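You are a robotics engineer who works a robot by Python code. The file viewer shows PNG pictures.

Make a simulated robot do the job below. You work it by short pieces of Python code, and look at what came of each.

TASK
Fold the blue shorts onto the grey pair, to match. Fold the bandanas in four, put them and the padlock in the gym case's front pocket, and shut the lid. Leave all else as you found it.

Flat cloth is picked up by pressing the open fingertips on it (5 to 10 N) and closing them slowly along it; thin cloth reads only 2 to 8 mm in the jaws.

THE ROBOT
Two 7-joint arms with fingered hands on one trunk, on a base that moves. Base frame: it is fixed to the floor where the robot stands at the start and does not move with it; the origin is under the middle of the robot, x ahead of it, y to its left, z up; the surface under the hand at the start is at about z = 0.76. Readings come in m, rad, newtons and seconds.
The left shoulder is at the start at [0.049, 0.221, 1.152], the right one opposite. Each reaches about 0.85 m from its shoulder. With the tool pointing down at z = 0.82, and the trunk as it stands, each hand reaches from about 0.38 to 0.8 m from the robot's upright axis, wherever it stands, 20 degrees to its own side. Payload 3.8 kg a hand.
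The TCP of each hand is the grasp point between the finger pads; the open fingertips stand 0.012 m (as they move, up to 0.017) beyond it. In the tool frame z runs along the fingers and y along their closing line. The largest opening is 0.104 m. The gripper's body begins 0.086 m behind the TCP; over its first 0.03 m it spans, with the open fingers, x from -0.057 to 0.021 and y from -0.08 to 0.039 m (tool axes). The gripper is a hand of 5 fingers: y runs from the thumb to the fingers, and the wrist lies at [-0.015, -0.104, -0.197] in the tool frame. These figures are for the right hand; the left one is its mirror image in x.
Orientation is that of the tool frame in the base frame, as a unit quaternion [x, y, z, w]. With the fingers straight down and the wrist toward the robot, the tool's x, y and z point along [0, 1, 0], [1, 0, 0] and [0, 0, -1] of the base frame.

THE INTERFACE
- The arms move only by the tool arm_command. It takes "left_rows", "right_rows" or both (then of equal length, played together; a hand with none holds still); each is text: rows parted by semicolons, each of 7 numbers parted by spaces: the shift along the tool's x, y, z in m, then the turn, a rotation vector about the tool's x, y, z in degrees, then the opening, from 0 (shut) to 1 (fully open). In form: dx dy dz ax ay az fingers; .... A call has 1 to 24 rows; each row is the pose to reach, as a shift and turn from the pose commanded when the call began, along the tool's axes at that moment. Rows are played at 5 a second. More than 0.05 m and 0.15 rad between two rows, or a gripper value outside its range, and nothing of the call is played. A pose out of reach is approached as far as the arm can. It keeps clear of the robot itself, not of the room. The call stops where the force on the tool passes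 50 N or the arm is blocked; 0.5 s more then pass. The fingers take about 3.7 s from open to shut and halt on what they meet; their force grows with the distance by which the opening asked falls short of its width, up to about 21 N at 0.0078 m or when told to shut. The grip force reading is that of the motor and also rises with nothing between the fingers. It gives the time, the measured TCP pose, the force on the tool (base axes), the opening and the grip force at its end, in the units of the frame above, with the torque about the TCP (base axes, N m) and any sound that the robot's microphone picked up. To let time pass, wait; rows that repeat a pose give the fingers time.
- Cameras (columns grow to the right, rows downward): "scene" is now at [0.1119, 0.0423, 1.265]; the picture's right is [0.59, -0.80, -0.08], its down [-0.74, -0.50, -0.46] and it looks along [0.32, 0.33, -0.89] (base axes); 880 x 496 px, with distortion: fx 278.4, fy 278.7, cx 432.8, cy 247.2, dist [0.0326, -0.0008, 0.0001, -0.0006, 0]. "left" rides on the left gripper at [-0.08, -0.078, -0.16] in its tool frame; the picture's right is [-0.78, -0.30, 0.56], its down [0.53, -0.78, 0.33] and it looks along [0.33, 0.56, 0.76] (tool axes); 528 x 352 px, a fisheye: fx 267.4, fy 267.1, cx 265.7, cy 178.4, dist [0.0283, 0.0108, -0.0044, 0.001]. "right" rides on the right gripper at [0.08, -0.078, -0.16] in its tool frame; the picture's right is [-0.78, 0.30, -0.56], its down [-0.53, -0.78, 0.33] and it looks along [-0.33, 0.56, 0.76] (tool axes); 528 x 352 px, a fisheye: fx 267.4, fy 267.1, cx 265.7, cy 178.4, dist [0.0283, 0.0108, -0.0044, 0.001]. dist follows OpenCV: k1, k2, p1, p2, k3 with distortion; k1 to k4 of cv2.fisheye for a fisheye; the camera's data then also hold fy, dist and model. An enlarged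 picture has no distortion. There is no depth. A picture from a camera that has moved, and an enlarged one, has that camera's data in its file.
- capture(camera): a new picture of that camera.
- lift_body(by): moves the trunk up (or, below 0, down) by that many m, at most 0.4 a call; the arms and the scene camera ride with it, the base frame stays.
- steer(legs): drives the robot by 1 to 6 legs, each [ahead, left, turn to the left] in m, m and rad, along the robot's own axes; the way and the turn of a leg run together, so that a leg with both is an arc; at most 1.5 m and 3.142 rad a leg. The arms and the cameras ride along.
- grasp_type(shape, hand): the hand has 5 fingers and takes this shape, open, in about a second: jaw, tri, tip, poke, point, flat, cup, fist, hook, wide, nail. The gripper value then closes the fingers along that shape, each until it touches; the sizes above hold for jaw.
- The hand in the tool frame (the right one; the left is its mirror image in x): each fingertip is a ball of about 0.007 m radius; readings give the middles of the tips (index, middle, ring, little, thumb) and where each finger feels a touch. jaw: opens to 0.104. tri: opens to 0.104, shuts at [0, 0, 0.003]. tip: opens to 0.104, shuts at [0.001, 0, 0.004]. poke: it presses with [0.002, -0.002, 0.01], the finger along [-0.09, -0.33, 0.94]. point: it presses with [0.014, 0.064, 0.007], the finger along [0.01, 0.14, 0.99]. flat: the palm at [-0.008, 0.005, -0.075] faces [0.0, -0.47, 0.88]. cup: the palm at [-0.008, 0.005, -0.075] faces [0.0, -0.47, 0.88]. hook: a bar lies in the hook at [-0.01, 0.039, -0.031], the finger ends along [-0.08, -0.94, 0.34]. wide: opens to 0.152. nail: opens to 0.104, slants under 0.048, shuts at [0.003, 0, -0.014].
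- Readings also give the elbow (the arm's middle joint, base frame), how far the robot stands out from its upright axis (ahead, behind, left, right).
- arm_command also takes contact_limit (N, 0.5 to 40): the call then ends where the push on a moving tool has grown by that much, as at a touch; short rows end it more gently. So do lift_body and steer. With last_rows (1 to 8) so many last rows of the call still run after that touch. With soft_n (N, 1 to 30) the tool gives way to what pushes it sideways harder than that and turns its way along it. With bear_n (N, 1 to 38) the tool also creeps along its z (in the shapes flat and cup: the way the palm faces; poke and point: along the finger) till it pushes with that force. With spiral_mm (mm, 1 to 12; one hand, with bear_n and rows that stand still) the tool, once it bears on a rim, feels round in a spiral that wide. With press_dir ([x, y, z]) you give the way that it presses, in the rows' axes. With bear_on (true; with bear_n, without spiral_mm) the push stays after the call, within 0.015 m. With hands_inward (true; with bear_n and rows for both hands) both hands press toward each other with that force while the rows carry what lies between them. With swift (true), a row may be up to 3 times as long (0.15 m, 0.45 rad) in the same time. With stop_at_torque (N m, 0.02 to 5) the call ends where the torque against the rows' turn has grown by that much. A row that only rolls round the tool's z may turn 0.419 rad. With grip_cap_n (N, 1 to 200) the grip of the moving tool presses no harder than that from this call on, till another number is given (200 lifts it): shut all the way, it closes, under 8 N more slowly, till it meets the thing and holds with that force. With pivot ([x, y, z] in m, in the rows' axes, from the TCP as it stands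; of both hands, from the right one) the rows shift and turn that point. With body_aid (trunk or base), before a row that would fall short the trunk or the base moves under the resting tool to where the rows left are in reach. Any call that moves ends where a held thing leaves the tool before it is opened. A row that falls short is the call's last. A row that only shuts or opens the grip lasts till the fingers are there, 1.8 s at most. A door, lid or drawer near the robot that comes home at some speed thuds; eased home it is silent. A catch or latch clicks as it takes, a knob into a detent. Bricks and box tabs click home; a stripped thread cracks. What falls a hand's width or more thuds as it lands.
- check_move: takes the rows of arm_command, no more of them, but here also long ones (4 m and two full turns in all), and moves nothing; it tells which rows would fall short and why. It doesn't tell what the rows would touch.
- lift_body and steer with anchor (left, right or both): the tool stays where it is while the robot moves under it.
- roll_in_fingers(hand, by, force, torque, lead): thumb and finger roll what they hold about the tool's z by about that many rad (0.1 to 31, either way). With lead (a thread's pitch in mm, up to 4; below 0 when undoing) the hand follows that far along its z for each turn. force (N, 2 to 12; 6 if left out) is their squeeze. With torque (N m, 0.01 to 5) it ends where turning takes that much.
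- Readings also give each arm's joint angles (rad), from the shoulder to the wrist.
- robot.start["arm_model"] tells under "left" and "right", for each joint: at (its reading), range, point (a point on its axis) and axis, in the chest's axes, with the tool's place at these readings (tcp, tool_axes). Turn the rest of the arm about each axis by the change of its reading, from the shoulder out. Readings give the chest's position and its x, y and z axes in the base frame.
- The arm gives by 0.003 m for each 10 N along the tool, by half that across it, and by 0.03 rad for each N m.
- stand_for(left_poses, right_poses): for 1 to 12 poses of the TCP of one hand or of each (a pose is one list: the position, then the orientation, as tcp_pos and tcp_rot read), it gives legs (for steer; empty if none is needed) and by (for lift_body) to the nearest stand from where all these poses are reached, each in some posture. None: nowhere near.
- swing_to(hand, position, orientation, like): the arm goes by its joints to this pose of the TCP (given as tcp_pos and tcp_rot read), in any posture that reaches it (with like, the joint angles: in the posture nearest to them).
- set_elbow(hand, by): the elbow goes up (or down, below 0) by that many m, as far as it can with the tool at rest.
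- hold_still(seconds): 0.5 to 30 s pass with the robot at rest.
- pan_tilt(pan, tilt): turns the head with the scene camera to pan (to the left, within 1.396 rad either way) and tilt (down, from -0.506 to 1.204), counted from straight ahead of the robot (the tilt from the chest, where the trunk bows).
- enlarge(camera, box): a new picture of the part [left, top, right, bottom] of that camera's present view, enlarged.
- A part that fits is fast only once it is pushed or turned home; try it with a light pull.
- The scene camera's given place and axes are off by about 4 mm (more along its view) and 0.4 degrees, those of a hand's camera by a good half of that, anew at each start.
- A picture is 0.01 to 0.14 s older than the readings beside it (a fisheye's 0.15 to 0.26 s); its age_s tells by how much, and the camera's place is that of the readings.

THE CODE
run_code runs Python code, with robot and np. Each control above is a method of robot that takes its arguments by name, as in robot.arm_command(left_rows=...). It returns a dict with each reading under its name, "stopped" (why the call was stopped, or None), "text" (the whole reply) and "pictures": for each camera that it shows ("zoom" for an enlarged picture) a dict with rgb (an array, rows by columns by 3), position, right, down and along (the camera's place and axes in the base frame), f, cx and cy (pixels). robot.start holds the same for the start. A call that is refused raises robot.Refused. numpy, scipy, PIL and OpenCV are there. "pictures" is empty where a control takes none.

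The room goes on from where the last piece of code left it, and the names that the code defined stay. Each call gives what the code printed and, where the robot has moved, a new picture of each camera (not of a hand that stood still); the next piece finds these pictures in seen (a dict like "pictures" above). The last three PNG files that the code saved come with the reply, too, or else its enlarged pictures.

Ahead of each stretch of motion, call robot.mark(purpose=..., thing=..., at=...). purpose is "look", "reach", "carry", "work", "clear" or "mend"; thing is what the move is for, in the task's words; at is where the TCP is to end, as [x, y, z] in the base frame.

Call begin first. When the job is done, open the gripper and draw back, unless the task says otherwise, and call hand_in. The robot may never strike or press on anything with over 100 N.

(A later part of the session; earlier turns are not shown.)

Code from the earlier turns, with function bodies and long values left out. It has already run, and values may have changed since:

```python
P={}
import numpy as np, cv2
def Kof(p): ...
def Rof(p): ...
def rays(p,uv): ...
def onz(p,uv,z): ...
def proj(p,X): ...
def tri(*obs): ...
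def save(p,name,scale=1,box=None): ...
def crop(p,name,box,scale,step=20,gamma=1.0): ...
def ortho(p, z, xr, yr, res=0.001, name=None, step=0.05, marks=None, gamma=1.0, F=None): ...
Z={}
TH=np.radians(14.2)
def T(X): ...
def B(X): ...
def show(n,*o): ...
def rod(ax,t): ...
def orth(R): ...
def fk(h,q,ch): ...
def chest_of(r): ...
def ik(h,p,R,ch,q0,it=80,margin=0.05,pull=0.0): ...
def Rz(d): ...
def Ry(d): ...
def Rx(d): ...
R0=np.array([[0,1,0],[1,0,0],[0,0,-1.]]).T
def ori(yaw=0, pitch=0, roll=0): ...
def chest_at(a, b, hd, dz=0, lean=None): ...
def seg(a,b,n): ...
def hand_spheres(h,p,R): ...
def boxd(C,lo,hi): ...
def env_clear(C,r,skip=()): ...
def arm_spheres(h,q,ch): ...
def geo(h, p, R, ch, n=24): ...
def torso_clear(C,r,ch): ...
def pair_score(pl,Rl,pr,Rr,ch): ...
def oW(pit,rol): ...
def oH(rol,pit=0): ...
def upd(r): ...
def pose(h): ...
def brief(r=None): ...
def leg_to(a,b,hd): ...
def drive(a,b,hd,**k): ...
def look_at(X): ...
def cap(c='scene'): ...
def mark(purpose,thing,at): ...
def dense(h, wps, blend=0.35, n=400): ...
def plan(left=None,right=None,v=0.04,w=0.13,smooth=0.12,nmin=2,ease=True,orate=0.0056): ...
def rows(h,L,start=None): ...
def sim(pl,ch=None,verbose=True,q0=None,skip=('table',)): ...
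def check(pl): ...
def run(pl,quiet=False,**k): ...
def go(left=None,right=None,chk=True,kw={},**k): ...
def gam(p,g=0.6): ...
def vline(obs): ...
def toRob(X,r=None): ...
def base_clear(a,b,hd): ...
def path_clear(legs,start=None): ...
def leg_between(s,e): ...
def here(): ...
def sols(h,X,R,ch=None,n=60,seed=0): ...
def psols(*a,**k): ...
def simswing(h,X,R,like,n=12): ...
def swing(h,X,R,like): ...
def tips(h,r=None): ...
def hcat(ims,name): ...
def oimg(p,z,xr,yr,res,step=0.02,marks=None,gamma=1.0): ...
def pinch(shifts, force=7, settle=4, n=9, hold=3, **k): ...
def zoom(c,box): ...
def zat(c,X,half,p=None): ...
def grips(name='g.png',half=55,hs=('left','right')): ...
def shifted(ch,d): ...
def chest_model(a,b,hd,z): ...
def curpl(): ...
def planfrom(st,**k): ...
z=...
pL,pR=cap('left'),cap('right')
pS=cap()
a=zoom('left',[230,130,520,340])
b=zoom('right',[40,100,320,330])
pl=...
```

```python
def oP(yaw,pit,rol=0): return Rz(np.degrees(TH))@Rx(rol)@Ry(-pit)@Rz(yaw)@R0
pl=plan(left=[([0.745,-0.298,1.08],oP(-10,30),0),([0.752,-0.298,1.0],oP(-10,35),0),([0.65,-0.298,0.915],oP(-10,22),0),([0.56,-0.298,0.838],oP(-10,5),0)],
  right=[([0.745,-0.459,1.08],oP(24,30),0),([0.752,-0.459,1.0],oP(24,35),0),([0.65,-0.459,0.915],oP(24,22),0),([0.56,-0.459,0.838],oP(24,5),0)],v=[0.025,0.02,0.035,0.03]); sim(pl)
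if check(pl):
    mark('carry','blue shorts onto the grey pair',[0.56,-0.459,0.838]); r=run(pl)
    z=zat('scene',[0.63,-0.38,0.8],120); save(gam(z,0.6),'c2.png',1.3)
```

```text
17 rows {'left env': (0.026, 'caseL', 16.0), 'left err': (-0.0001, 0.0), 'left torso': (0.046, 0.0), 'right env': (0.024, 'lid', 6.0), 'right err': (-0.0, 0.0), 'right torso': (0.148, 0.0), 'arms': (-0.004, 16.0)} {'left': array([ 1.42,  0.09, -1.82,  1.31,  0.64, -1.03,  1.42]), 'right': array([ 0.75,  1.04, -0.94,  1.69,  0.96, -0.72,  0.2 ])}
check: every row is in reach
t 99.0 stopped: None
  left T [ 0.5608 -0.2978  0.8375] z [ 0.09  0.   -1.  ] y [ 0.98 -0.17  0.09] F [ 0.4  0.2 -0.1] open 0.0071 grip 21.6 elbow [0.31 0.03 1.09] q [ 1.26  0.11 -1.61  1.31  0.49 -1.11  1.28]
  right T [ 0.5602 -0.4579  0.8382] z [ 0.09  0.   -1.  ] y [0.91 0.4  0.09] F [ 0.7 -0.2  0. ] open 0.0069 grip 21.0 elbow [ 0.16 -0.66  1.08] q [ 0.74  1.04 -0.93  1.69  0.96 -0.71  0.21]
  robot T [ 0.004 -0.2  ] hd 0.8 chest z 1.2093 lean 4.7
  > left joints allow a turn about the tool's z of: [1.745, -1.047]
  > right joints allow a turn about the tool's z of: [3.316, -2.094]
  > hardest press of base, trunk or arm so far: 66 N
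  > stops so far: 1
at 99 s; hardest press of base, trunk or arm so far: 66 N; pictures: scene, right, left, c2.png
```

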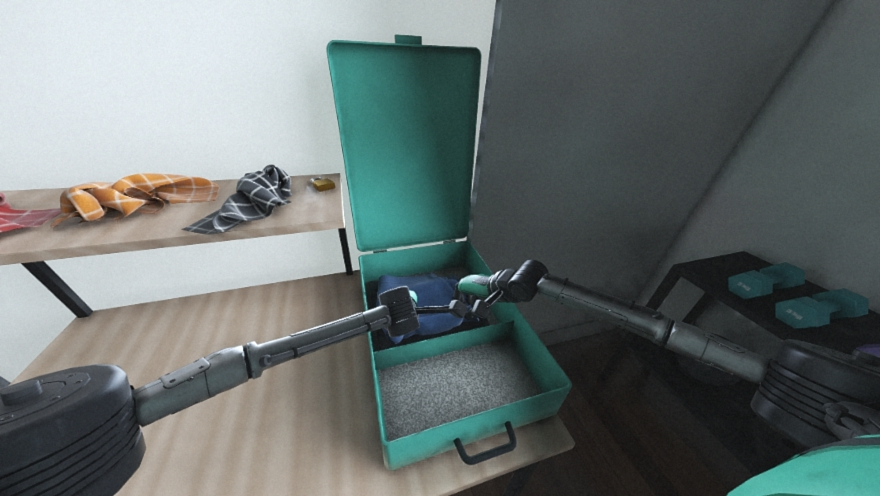

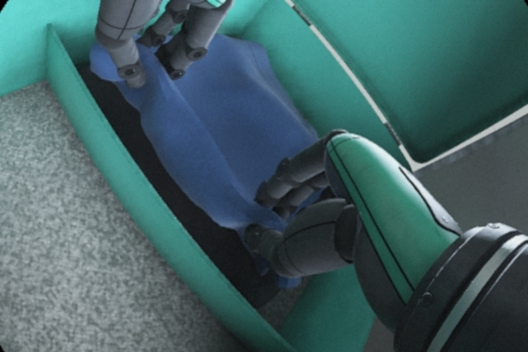

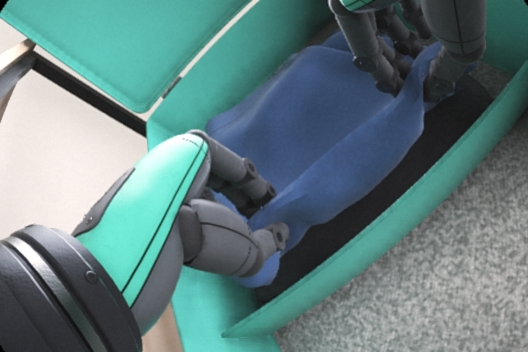

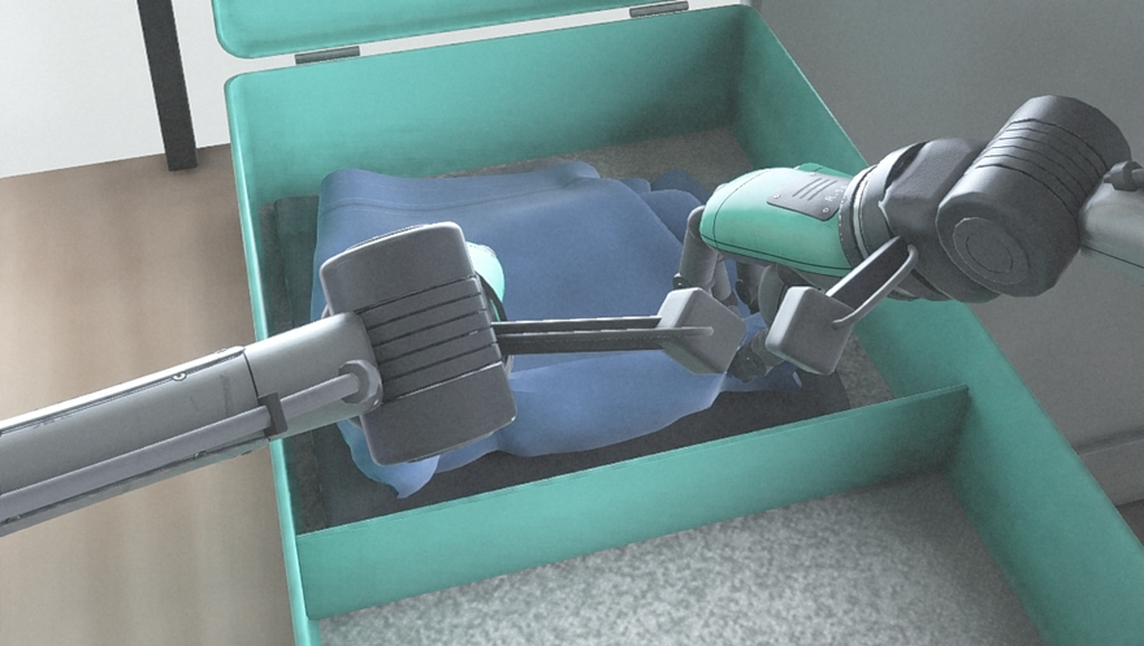

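```python
a=zoom('left',[170,0,520,330]); b=zoom('right',[60,0,360,320]); save(np.hstack([gam(a),gam(b)]),'c1.png',1.5)
hcat([oimg(z,0.795,(0.48,0.85),(-0.58,-0.2),0.0006,step=0.05,gamma=0.55)],'c2.png')
```

```text
at 99 s; hardest press of base, trunk or arm so far: 66 N; pictures: c1.png, c2.png
```

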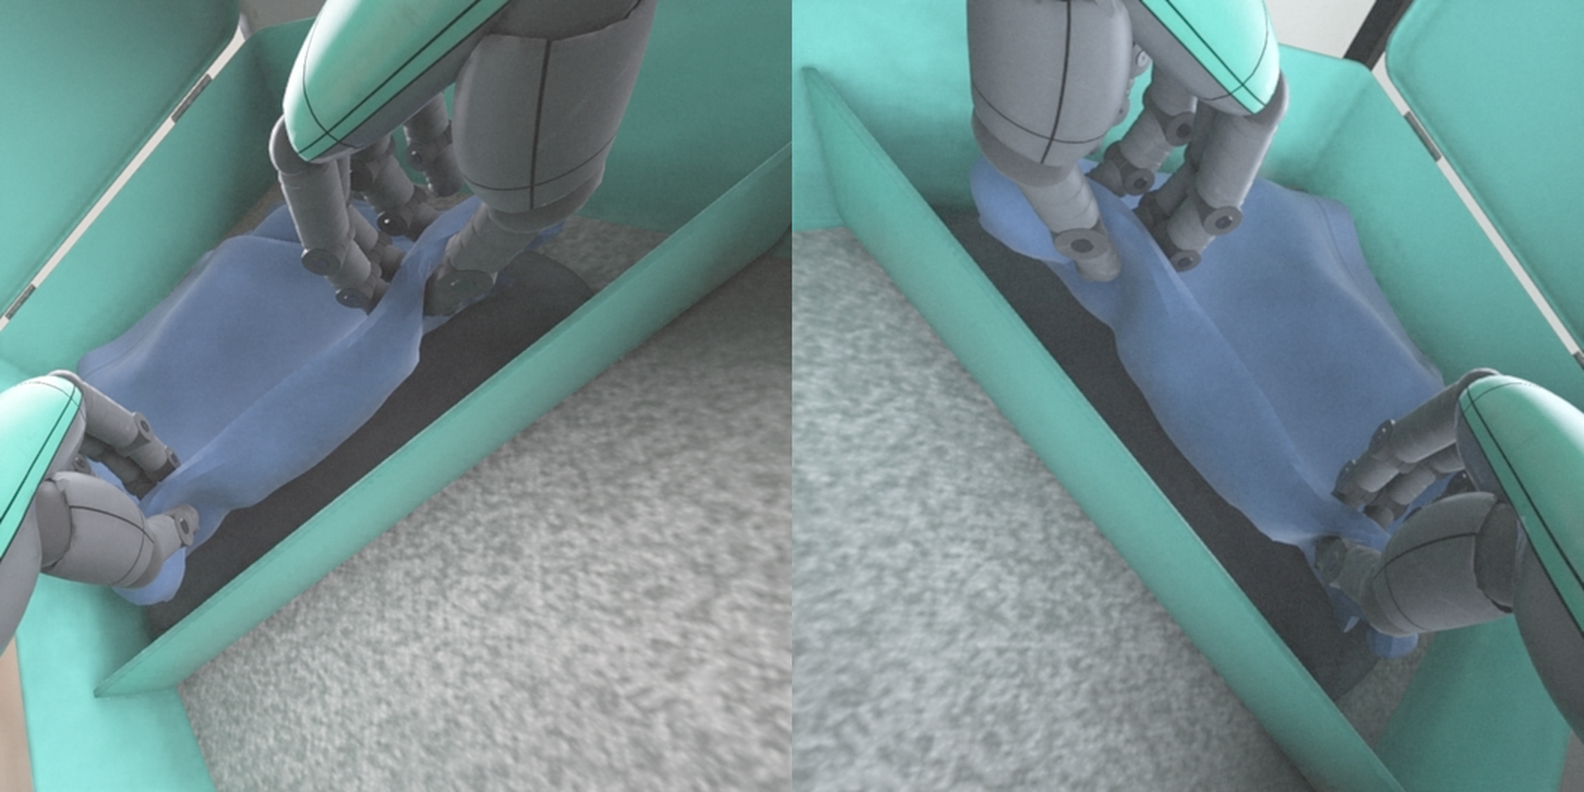

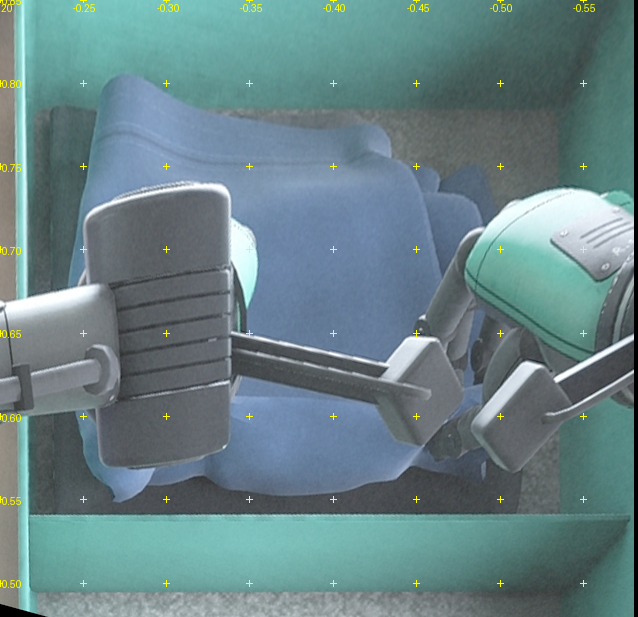

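```python
pl=plan(left=[([0.54,-0.291,0.832],oP(-10,-8),0),([0.545,-0.291,0.822],oP(-10,-10),0),([0.553,-0.292,0.822],oP(-10,-10),0.036),([0.555,-0.29,0.87],oP(-10,-5),0.04),([0.52,-0.24,0.97],oP(-15,5),0.04)],
  right=[([0.54,-0.452,0.832],oP(24,-8),0),([0.545,-0.452,0.822],oP(24,-10),0),([0.553,-0.453,0.822],oP(24,-10),0.036),([0.555,-0.455,0.87],oP(24,-5),0.04),([0.57,-0.49,0.97],oP(20,5),0.04)],v=[0.012,0.012,0.012,0.025,0.035]); sim(pl)
if check(pl):
    mark('clear','blue shorts',[0.57,-0.49,0.97]); r=run(pl)
    z=zat('scene',[0.65,-0.38,0.8],110); save(gam(z,0.6),'c2.png',1.3)
    a=zat('left',[0.65,-0.40,0.8],120); b=zat('right',[0.65,-0.38,0.8],120); save(np.hstack([gam(a),gam(b)]),'c1.png',1.5)
```

```text
17 rows {'left env': (0.014, 'caseL', 4.0), 'left err': (-0.0002, 4.0), 'left torso': (0.063, 7.0), 'right env': (0.025, 'caseR', 7.0), 'right err': (-0.0002, 4.0), 'right torso': (0.163, 8.0), 'arms': (-0.005, 0.0)} {'left': array([ 1.44,  0.42, -1.48,  1.81,  0.71, -1.31,  1.16]), 'right': array([ 0.93,  1.15, -0.83,  1.79,  1.15, -0.97,  0.21])}
check: every row is in reach
t 103.0 stopped: None
  left T [ 0.5197 -0.2395  0.9706] z [ 0.09 -0.   -1.  ] y [ 0.96 -0.26  0.08] F [0.2 0.3 0.3] open 0.0384 grip 0.1 elbow [0.31 0.12 1.15] q [ 1.44  0.43 -1.48  1.81  0.72 -1.31  1.16]
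  right T [ 0.5708 -0.4904  0.9699] z [ 0.08 -0.   -1.  ] y [0.94 0.35 0.07] F [0.  0.  0.4] open 0.0396 grip 0.1 elbow [ 0.16 -0.68  1.13] q [ 0.93  1.15 -0.82  1.78  1.16 -0.99  0.19]
  robot T [ 0.004 -0.2  ] hd 0.8 chest z 1.2079 lean 4.8
  > left joints allow a turn about the tool's z of: [2.618, -2.269]
  > right joints allow a turn about the tool's z of: [2.967, -2.793]
  > hardest press of base, trunk or arm so far: 66 N
  > stops so far: 1
at 103 s; hardest press of base, trunk or arm so far: 66 N; pictures: scene, right, left, c2.png, c1.png
```

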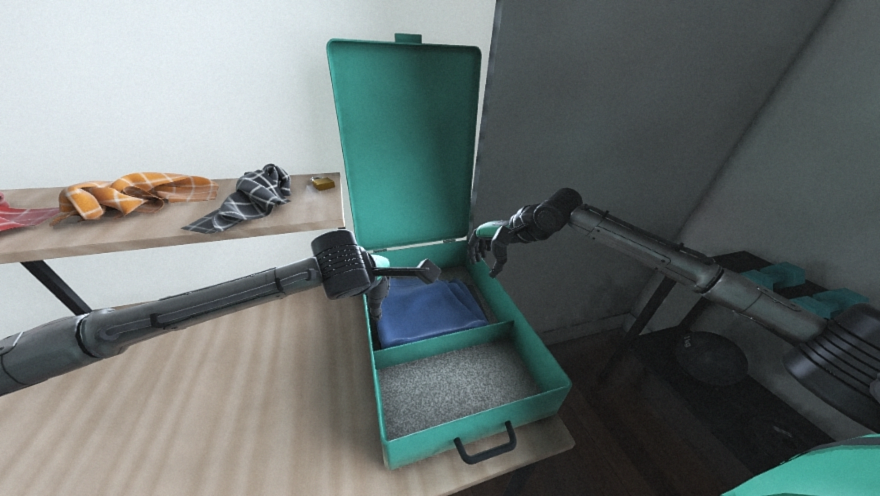

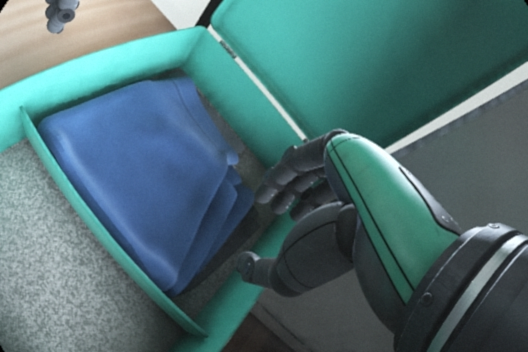

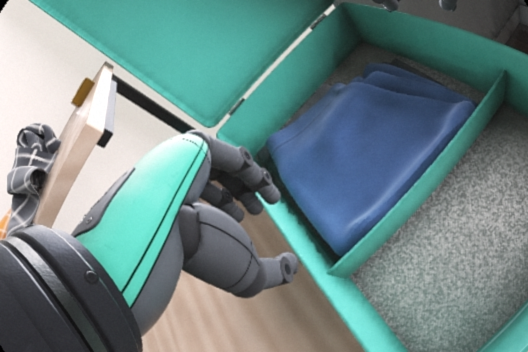

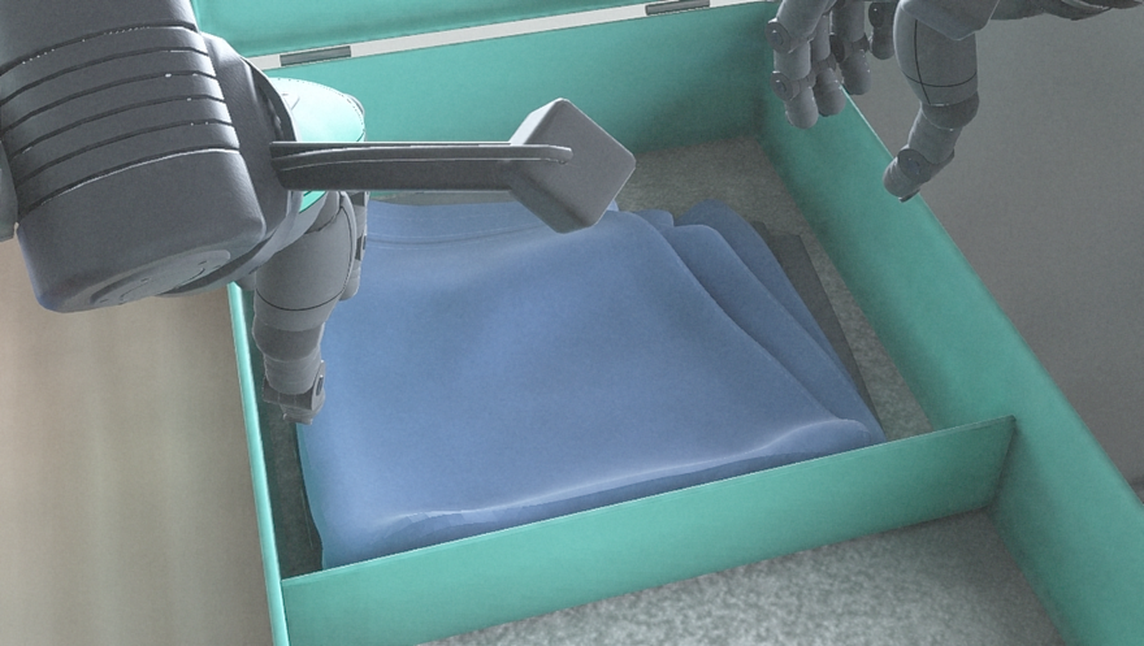

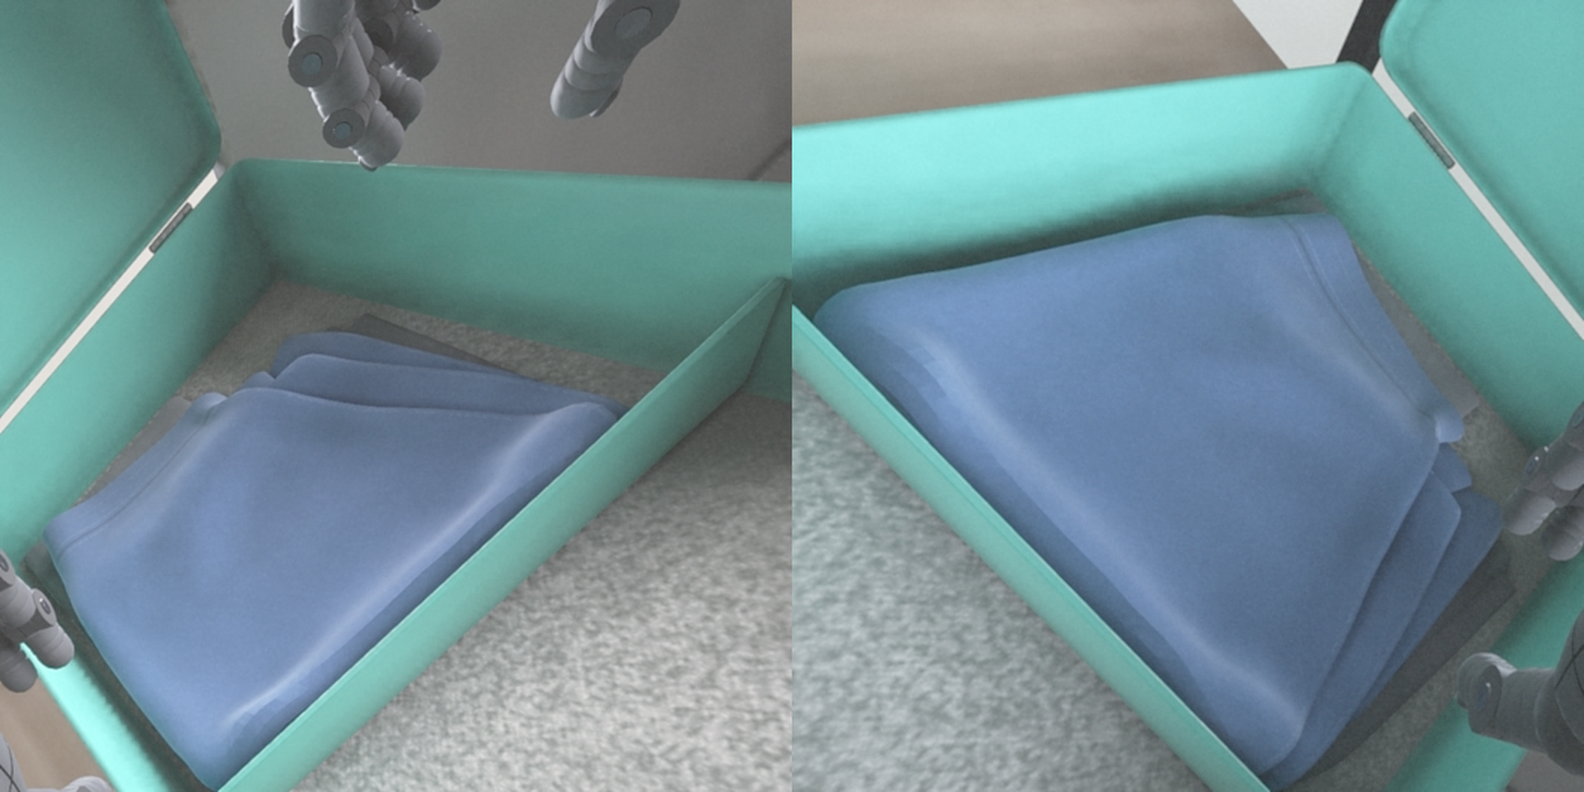

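```python
show('hump',(z,(648/1.3,218/1.3)),(a,(245/1.5,389/1.5)),(b,((1434-792)/1.5,422/1.5)))
show('2nd layer',(z,(708/1.3,227/1.3)),(a,(305/1.5,356/1.5)),(b,((1459-792)/1.5,505/1.5)))
show('leg',(z,(722/1.3,201/1.3)),(a,(290/1.5,337/1.5)),(b,((1500-792)/1.5,515/1.5)))
show('grey corner',(z,(800/1.3,236/1.3)),(a,(367/1.5,314/1.5)),(b,((1514-792)/1.5,592/1.5)))
hcat([oimg(p_,0.797,(0.48,0.82),(-0.57,-0.2),0.0007,step=0.05,gamma=0.55) for p_ in (z,a,b)],'c2.png')
a2=zat('left',[0.71,-0.45,0.8],45); b2=zat('right',[0.71,-0.45,0.8],45); save(np.hstack([gam(a2),gam(b2)]),'c1.png',1.5)
```

```text
hump base [ 0.7903 -0.2458  0.8232] T [ 0.7058 -0.4322  0.8232] [0.0084, 0.0028, 0.0083]
2nd layer base [ 0.8097 -0.2906  0.7921] T [ 0.7136 -0.4803  0.7921] [0.001, 0.0009, 0.0005]
leg base [ 0.87   -0.3068  0.758 ] T [ 0.7682 -0.5109  0.758 ] [0.0006, 0.0023, 0.0027]
grey corner base [ 0.8687 -0.3626  0.7289] T [ 0.7532 -0.5646  0.7289] [0.0038, 0.0006, 0.0036]
at 103 s; hardest press of base, trunk or arm so far: 66 N; pictures: c2.png, c1.png
```

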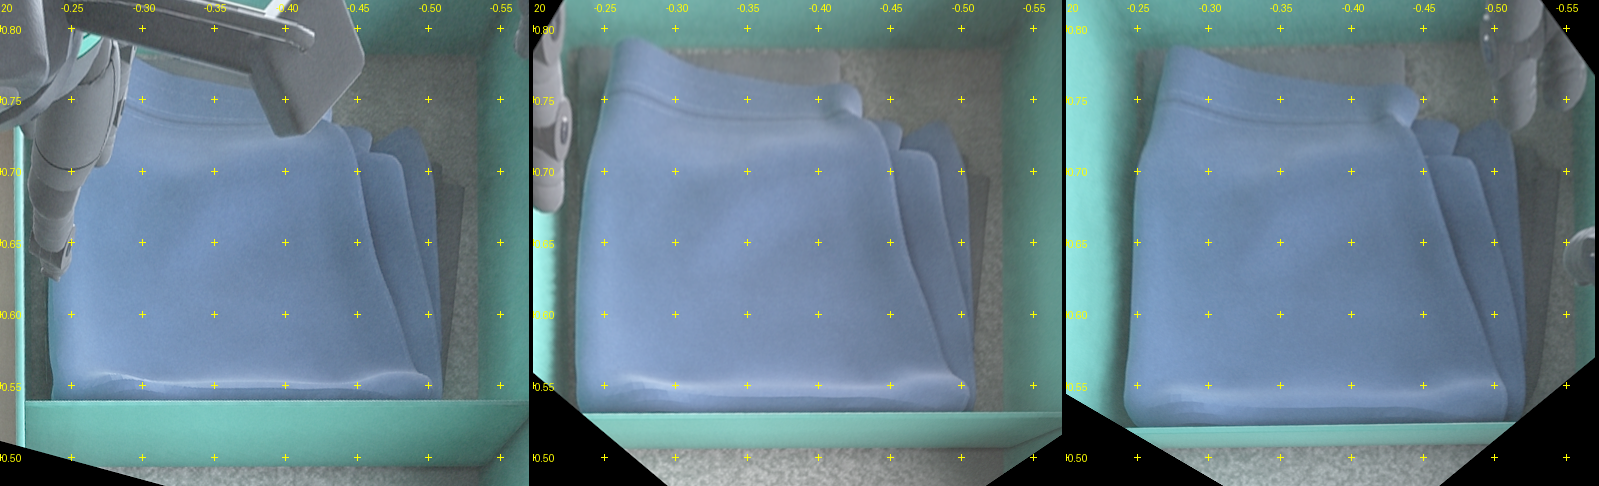

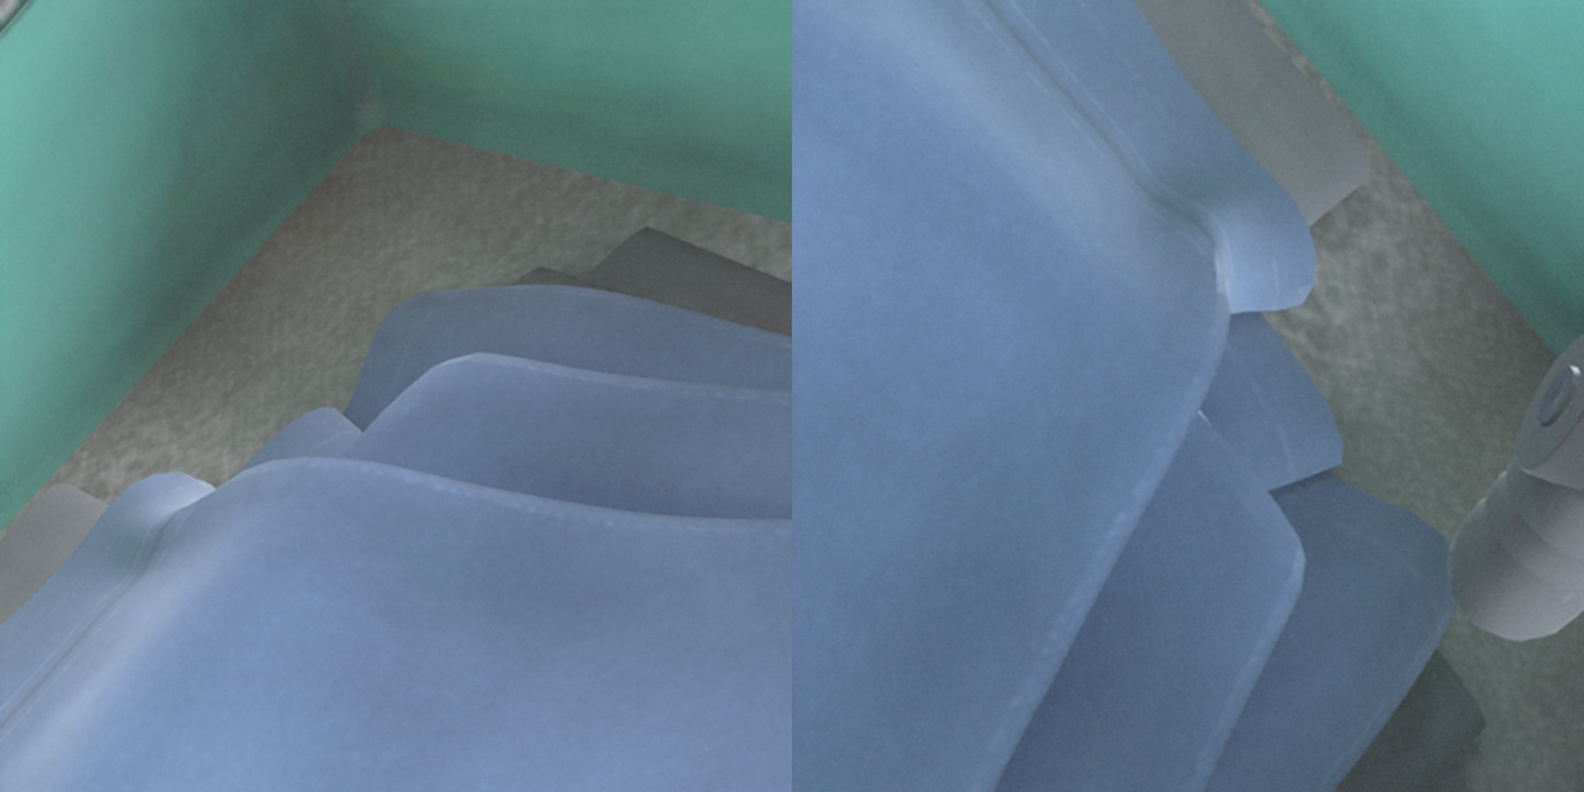

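```python
pl=plan(left=[([0.45,0.04,1.10],oP(-10,25),0.05)],right=[([0.45,-0.44,1.10],oP(10,25),0.05)]); q=sim(pl)
s=here(); N2=np.array([0.015,0.13,0.]); l=[leg_between(s,N2)]; print(path_clear(l))
if check(pl):
    mark('reach','bandanas',[0.47,-0.11,1.18]); r=run(pl,quiet=True)
    r=upd(robot.steer(legs=l)); print(r['stopped'],here())
    r=upd(robot.lift_body(by=0.08)); r=look_at([0.74,0.15,1.03]); brief()
```

```text
11 rows {'left env': (0.069, 'shelf', 0.0), 'left err': (-0.0159, 10.0), 'left torso': (0.114, 0.0), 'right env': (0.102, 'caseR', 0.0), 'right err': (-0.0214, 10.0), 'right torso': (0.17, 9.0), 'arms': (0.096, 0.0)} {'left': array([ 0.74,  1.57, -0.51,  2.46,  0.86, -0.94,  0.92]), 'right': array([ 0.53,  1.65, -0.31,  2.46,  0.88, -0.9 ,  0.96])}
([array([0.108, 0.097, 0.081, 0.066, 0.054, 0.049, 0.045, 0.041, 0.039, 0.037, 0.035])], (np.float64(0.015), np.float64(0.13), np.float64(-0.0)))
check: left hand would fall short: row 10, 11 (row 10: joint 4 at its end (1 is at the shoulder); short by 0.02 m and 0.017 rad; the last pose is in reach with the trunk moved by 0.05 m; with body_aid the robot looks for a place from which the rows are in reach)
right hand would fall short: row 10, 11 (row 10: joint 4 at its end (1 is at the shoulder); short by 0.009 m and 0.017 rad; the last pose is in reach with the trunk moved by 0.1 m; with body_aid the robot looks for a place from which the rows are in reach)
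at 103 s; hardest press of base, trunk or arm so far: 66 N; pictures: scene
```

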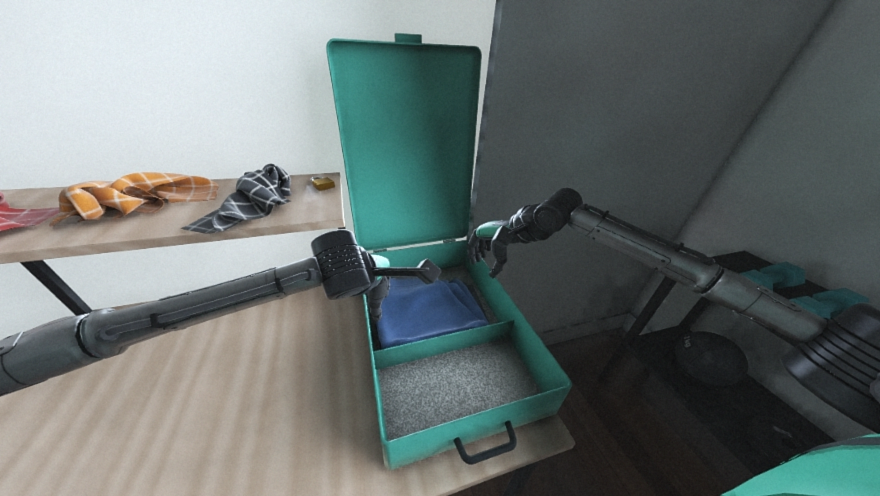

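```python
pl=plan(left=[([0.52,0.03,1.11],oP(-10,20),0.05)],right=[([0.52,-0.44,1.11],oP(10,20),0.05)]); q=sim(pl)
if check(pl):
    mark('reach','bandanas',[0.53,-0.11,1.19]); r=run(pl,quiet=True)
    r=upd(robot.lift_body(by=0.08))
    r=upd(robot.steer(legs=[leg_between(here(),N2)])); print(r['stopped'],here())
    r=look_at([0.74,0.15,1.03]); brief()
```

```text
10 rows {'left env': (0.064, 'shelf', 3.0), 'left err': (-0.0, 0.0), 'left torso': (0.114, 0.0), 'right env': (0.103, 'caseR', 0.0), 'right err': (-0.0, 0.0), 'right torso': (0.188, 0.0), 'arms': (0.097, 0.0)} {'left': array([ 1.55,  1.32, -1.27,  2.23,  0.93, -1.05,  0.85]), 'right': array([ 1.  ,  1.3 , -0.69,  2.25,  0.91, -1.14,  0.75])}
check: every row is in reach
stopped in leg 1: the robot was blocked (no touch is felt); the commanded pose is now the measured one [ 0.0546 -0.0323 -4.6889]
t 113.5 stopped: None
  left T [0.585  0.1455 1.1901] z [ 0.34 -0.04 -0.94] y [ 0.9  -0.26  0.34] F [-0.1  0.3  0.4] open 0.049 grip 0.0 elbow [0.23 0.44 1.23] q [ 0.98  1.17 -0.73  2.17  0.85 -1.17  0.71]
  right T [ 0.5394 -0.3217  1.1906] z [ 0.34 -0.03 -0.94] y [0.94 0.07 0.34] F [ 0.7 -0.7  0.9] open 0.049 grip 0.1 elbow [ 0.14 -0.52  1.2 ] q [ 0.75  1.13 -0.46  2.19  0.83 -1.23  0.64]
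  robot T [ 0.055 -0.032] hd -4.7 chest z 1.2903 lean 1.5
  > hardest press of base, trunk or arm so far: 66 N
  > stops so far: 2
at 113 s; hardest press of base, trunk or arm so far: 66 N; pictures: scene, right, left
```

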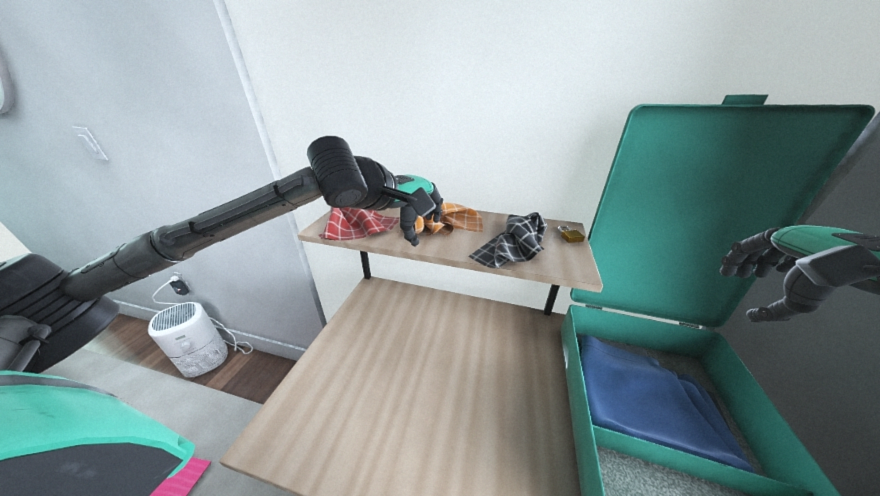

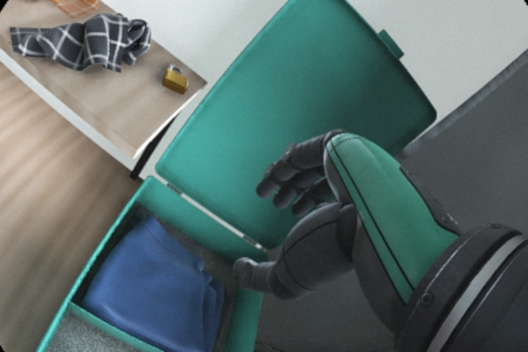

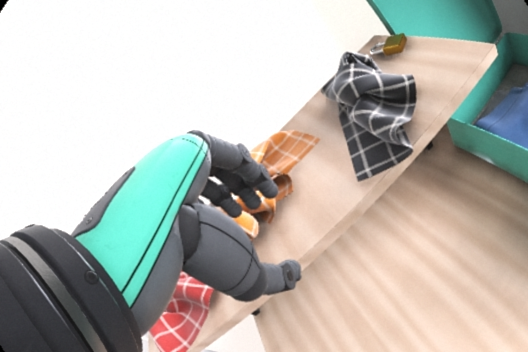

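```python
P['j']=cap(); P['jl']=cap('left'); P['jr']=cap('right')
Z['blk_l']=zat('left',[0.72,-0.07,1.11],70)
Z['blk_s']=zat('scene',[0.72,-0.07,1.11],70)
Z['blk_r']=zat('right',[0.72,-0.07,1.11],70)
mark('look','base and table leg',T(pose('right')[0]))
r=upd(robot.pan_tilt(pan=0.45,tilt=1.2))
z=zat('scene',[0.25,0.17,0.1],90); save(gam(z,0.5),'c2.png',1.3)
hcat([oimg(z,0.0,(0.0,0.6),(-0.15,0.5),0.001,step=0.05,gamma=0.5)],'c1.png')
```

```text
at 115 s; hardest press of base, trunk or arm so far: 66 N; pictures: scene, c2.png, c1.png
```

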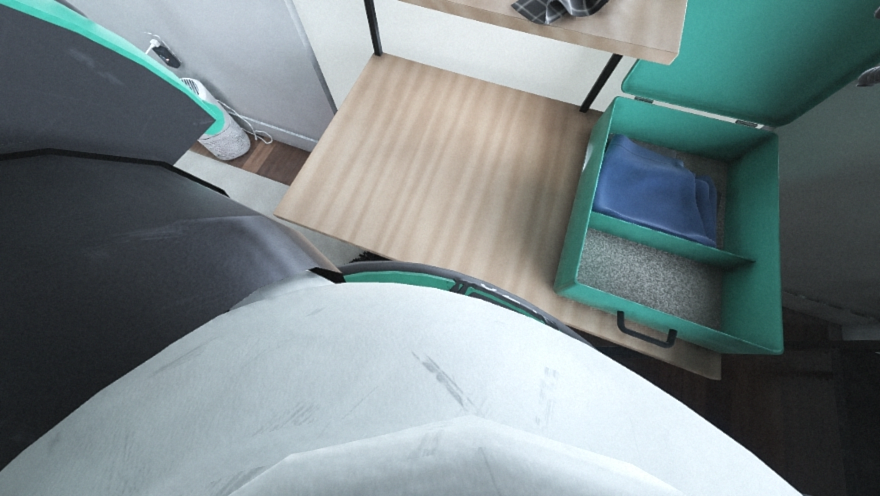

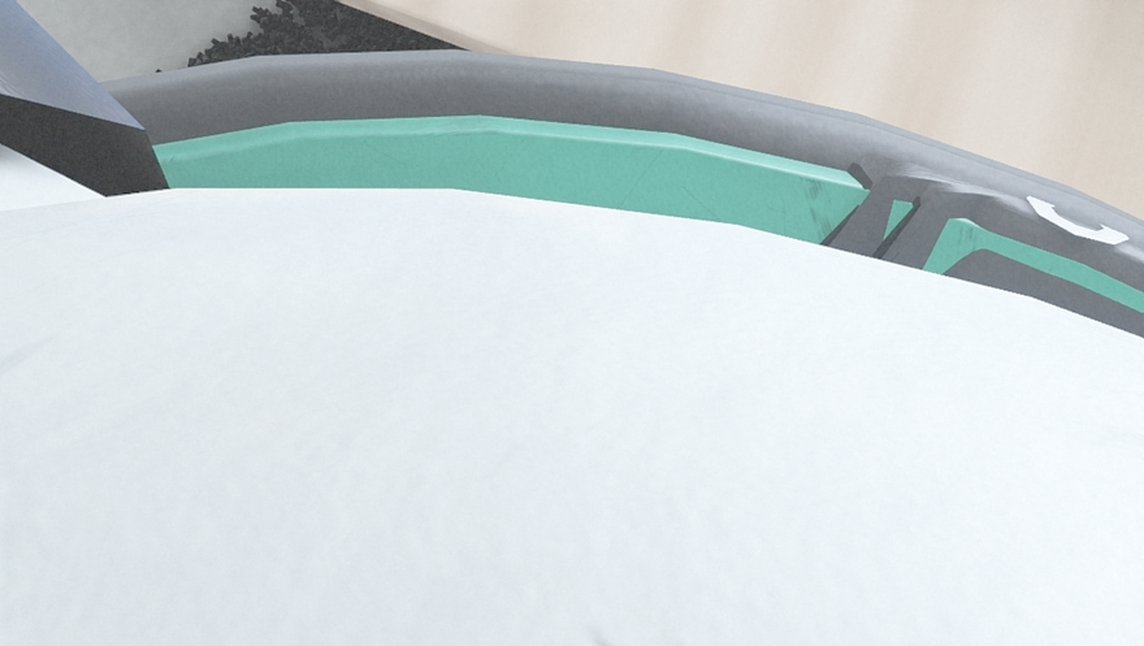

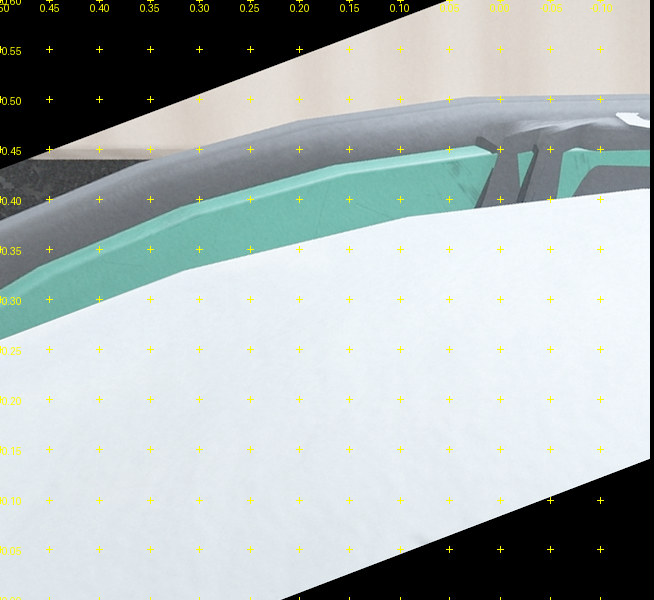

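```python
hcat([oimg(P[k],0.0,(-0.4,0.6),(-0.4,0.7),0.002,step=0.1,gamma=0.5) for k in ('i','h')]+[oimg(Z['rb'],0.0,(-0.4,0.6),(-0.4,0.7),0.002,step=0.1,gamma=0.5)],'c1.png')
```

```text
at 115 s; hardest press of base, trunk or arm so far: 66 N; pictures: c1.png
```

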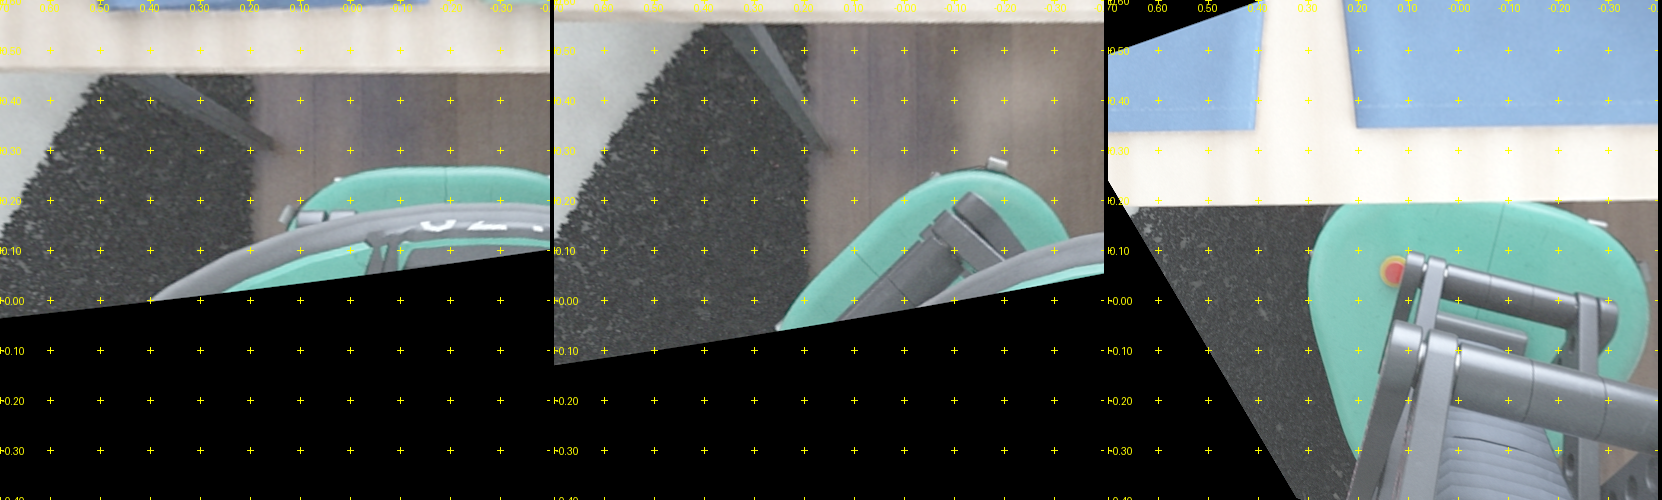

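```python
save(gam(Z['blk_l'],0.6),'c1.png',1.7); save(gam(Z['blk_s'],0.6),'c2.png',1.4); save(gam(Z['blk_r'],0.6),'c3.png',1.7)
```

```text
at 115 s; hardest press of base, trunk or arm so far: 66 N; pictures: c1.png, c2.png, c3.png
```

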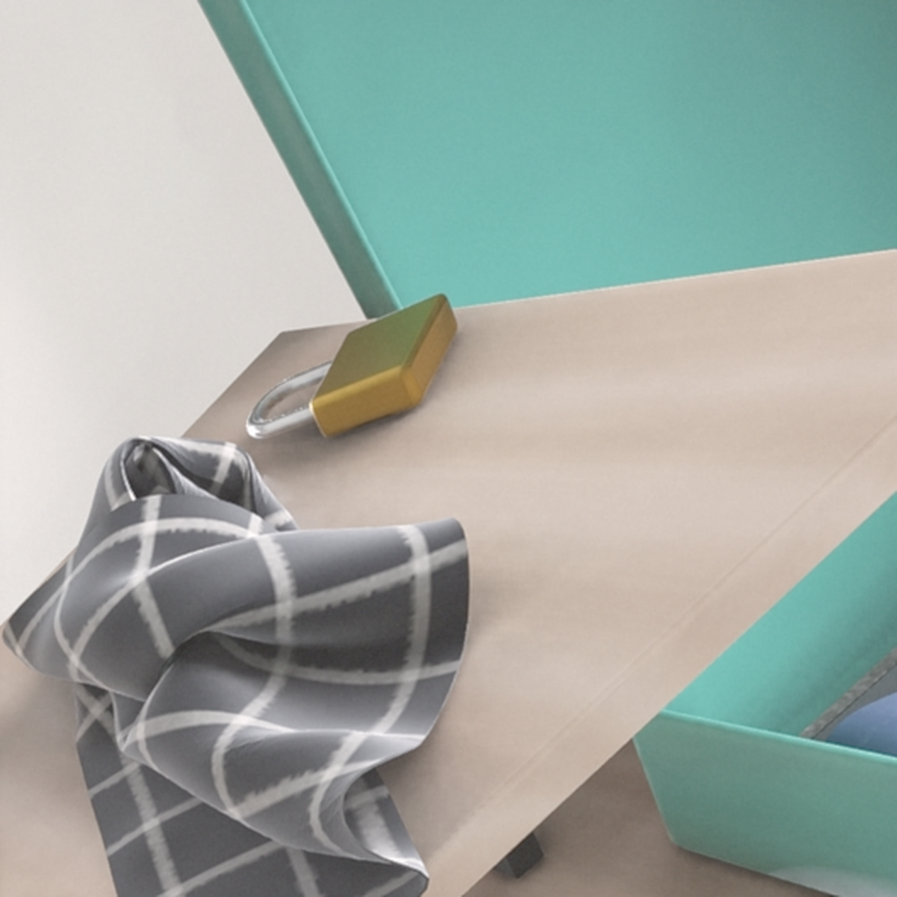

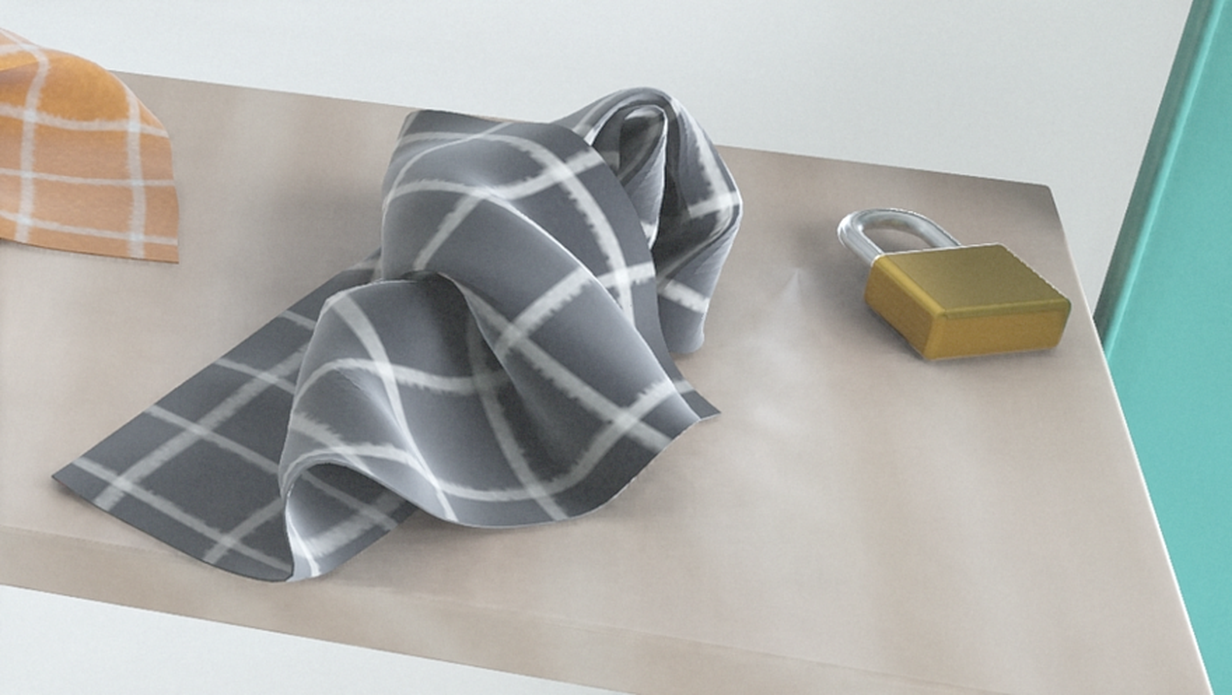

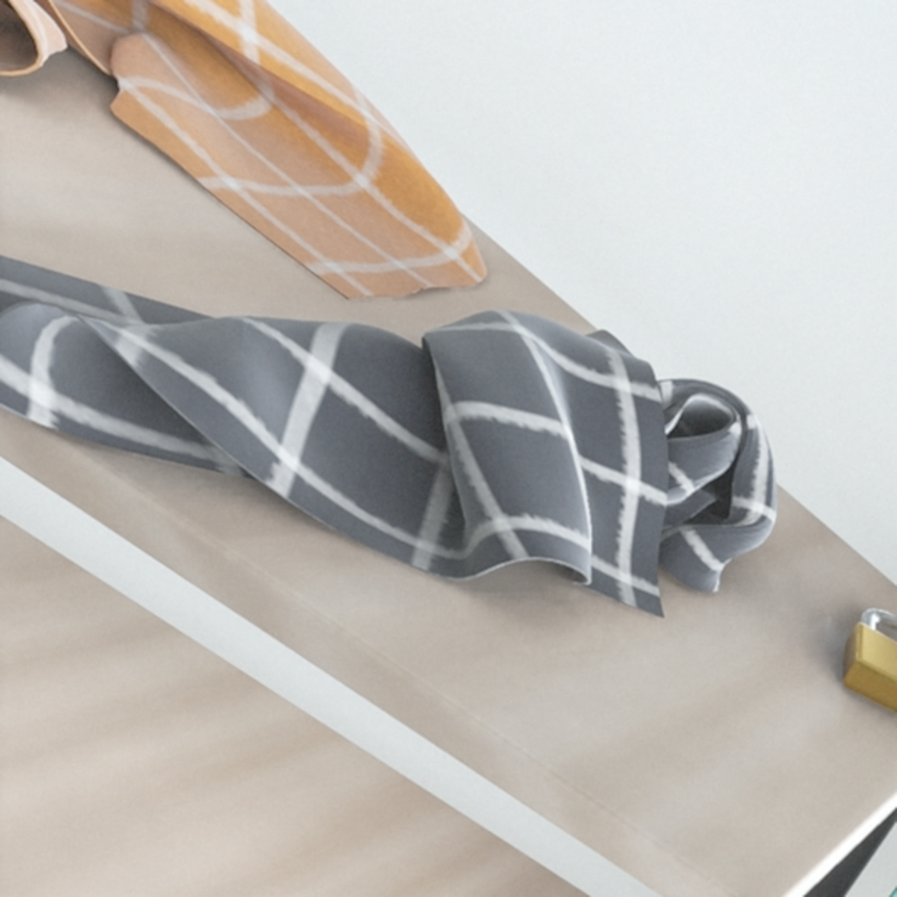

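```python
zs,zl,zr=Z['blk_s'],Z['blk_l'],Z['blk_r']
def S_(u,v): return (zs,(u/1.4,v/1.4))
def L_(u,v): return (zl,(u/1.7,v/1.7))
def R_(u,v): return (zr,(u/1.7,v/1.7))
show('C1',S_(52,478),(Z['blk'],(106,349)),(P['jl'],(358,181)))
show('C2',S_(720,412),R_(664,617),(Z['blk'],(491,275)))
show('fold end',S_(699,420),R_(591,583),L_(462,520))
show('x near fold',S_(622,418),R_(493,527),L_(421,566))
show('x2',S_(587,272),R_(446,412),L_(279,600))
show('curl top',S_(335,462),L_(342,795)); show('curl foot',S_(292,580),L_(427,875))
show('lock near',S_(930,360),L_(413,410)); 
print('C1 on shelf',T(onz(*S_(52,478),1.093)),T(onz(P['jl'],(358,181),1.093)),'C2',T(onz(*S_(720,412),1.093)),T(onz(*R_(664,617),1.093)))
print('lines',T(onz(zs,np.array([(70,460),(145,410),(215,362),(283,312),(97,505),(205,560)])/1.4,1.093)))
hcat([oimg(p_,1.093,(0.6,0.9),(-0.22,0.1),0.0006,step=0.02,gamma=0.6) for p_ in (zs,P['jl'],zr)],'c2.png')
```

```text
C1 base [0.6235 0.2248 1.0871] T [0.6596 0.0649 1.0871] [0.0018, 0.0027, 0.0023]
C2 base [0.7435 0.0852 1.0834] T [ 0.7417 -0.0998  1.0834] [0.0017, 0.0014, 0.0023]
fold end base [0.7063 0.0849 1.0994] T [ 0.7055 -0.091   1.0994] [0.0025, 0.0012, 0.0015]
x near fold base [0.688  0.1025 1.1053] T [ 0.6921 -0.0694  1.1053] [0.0012, 0.0028, 0.0016]
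x2 base [0.6944 0.1279 1.1266] T [ 0.7046 -0.0464  1.1266] [0.0144, 0.0088, 0.008]
curl top base [0.6351 0.1575 1.1048] T [ 0.6544 -0.0031  1.1048] [0.0014, 0.0014]
curl foot base [0.6104 0.156  1.0881] T [0.63   0.0015 1.0881] [0.0005, 0.0005]
lock near base [0.811  0.0433 1.0756] T [ 0.7969 -0.157   1.0756] [0.0008, 0.0008]
C1 on shelf [0.6482 0.0627 1.093 ] [0.6532 0.068  1.093 ] C2 [ 0.7238 -0.0959  1.093 ] [ 0.7257 -0.1073  1.093 ]
lines [[0.6572 0.0599 1.093 ]
 [0.6847 0.0454 1.093 ]
 [0.7127 0.0311 1.093 ]
 [0.7433 0.0167 1.093 ]
 [0.6399 0.0502 1.093 ]
 [0.6249 0.022  1.093 ]]
at 115 s; hardest press of base, trunk or arm so far: 66 N; pictures: c2.png
```

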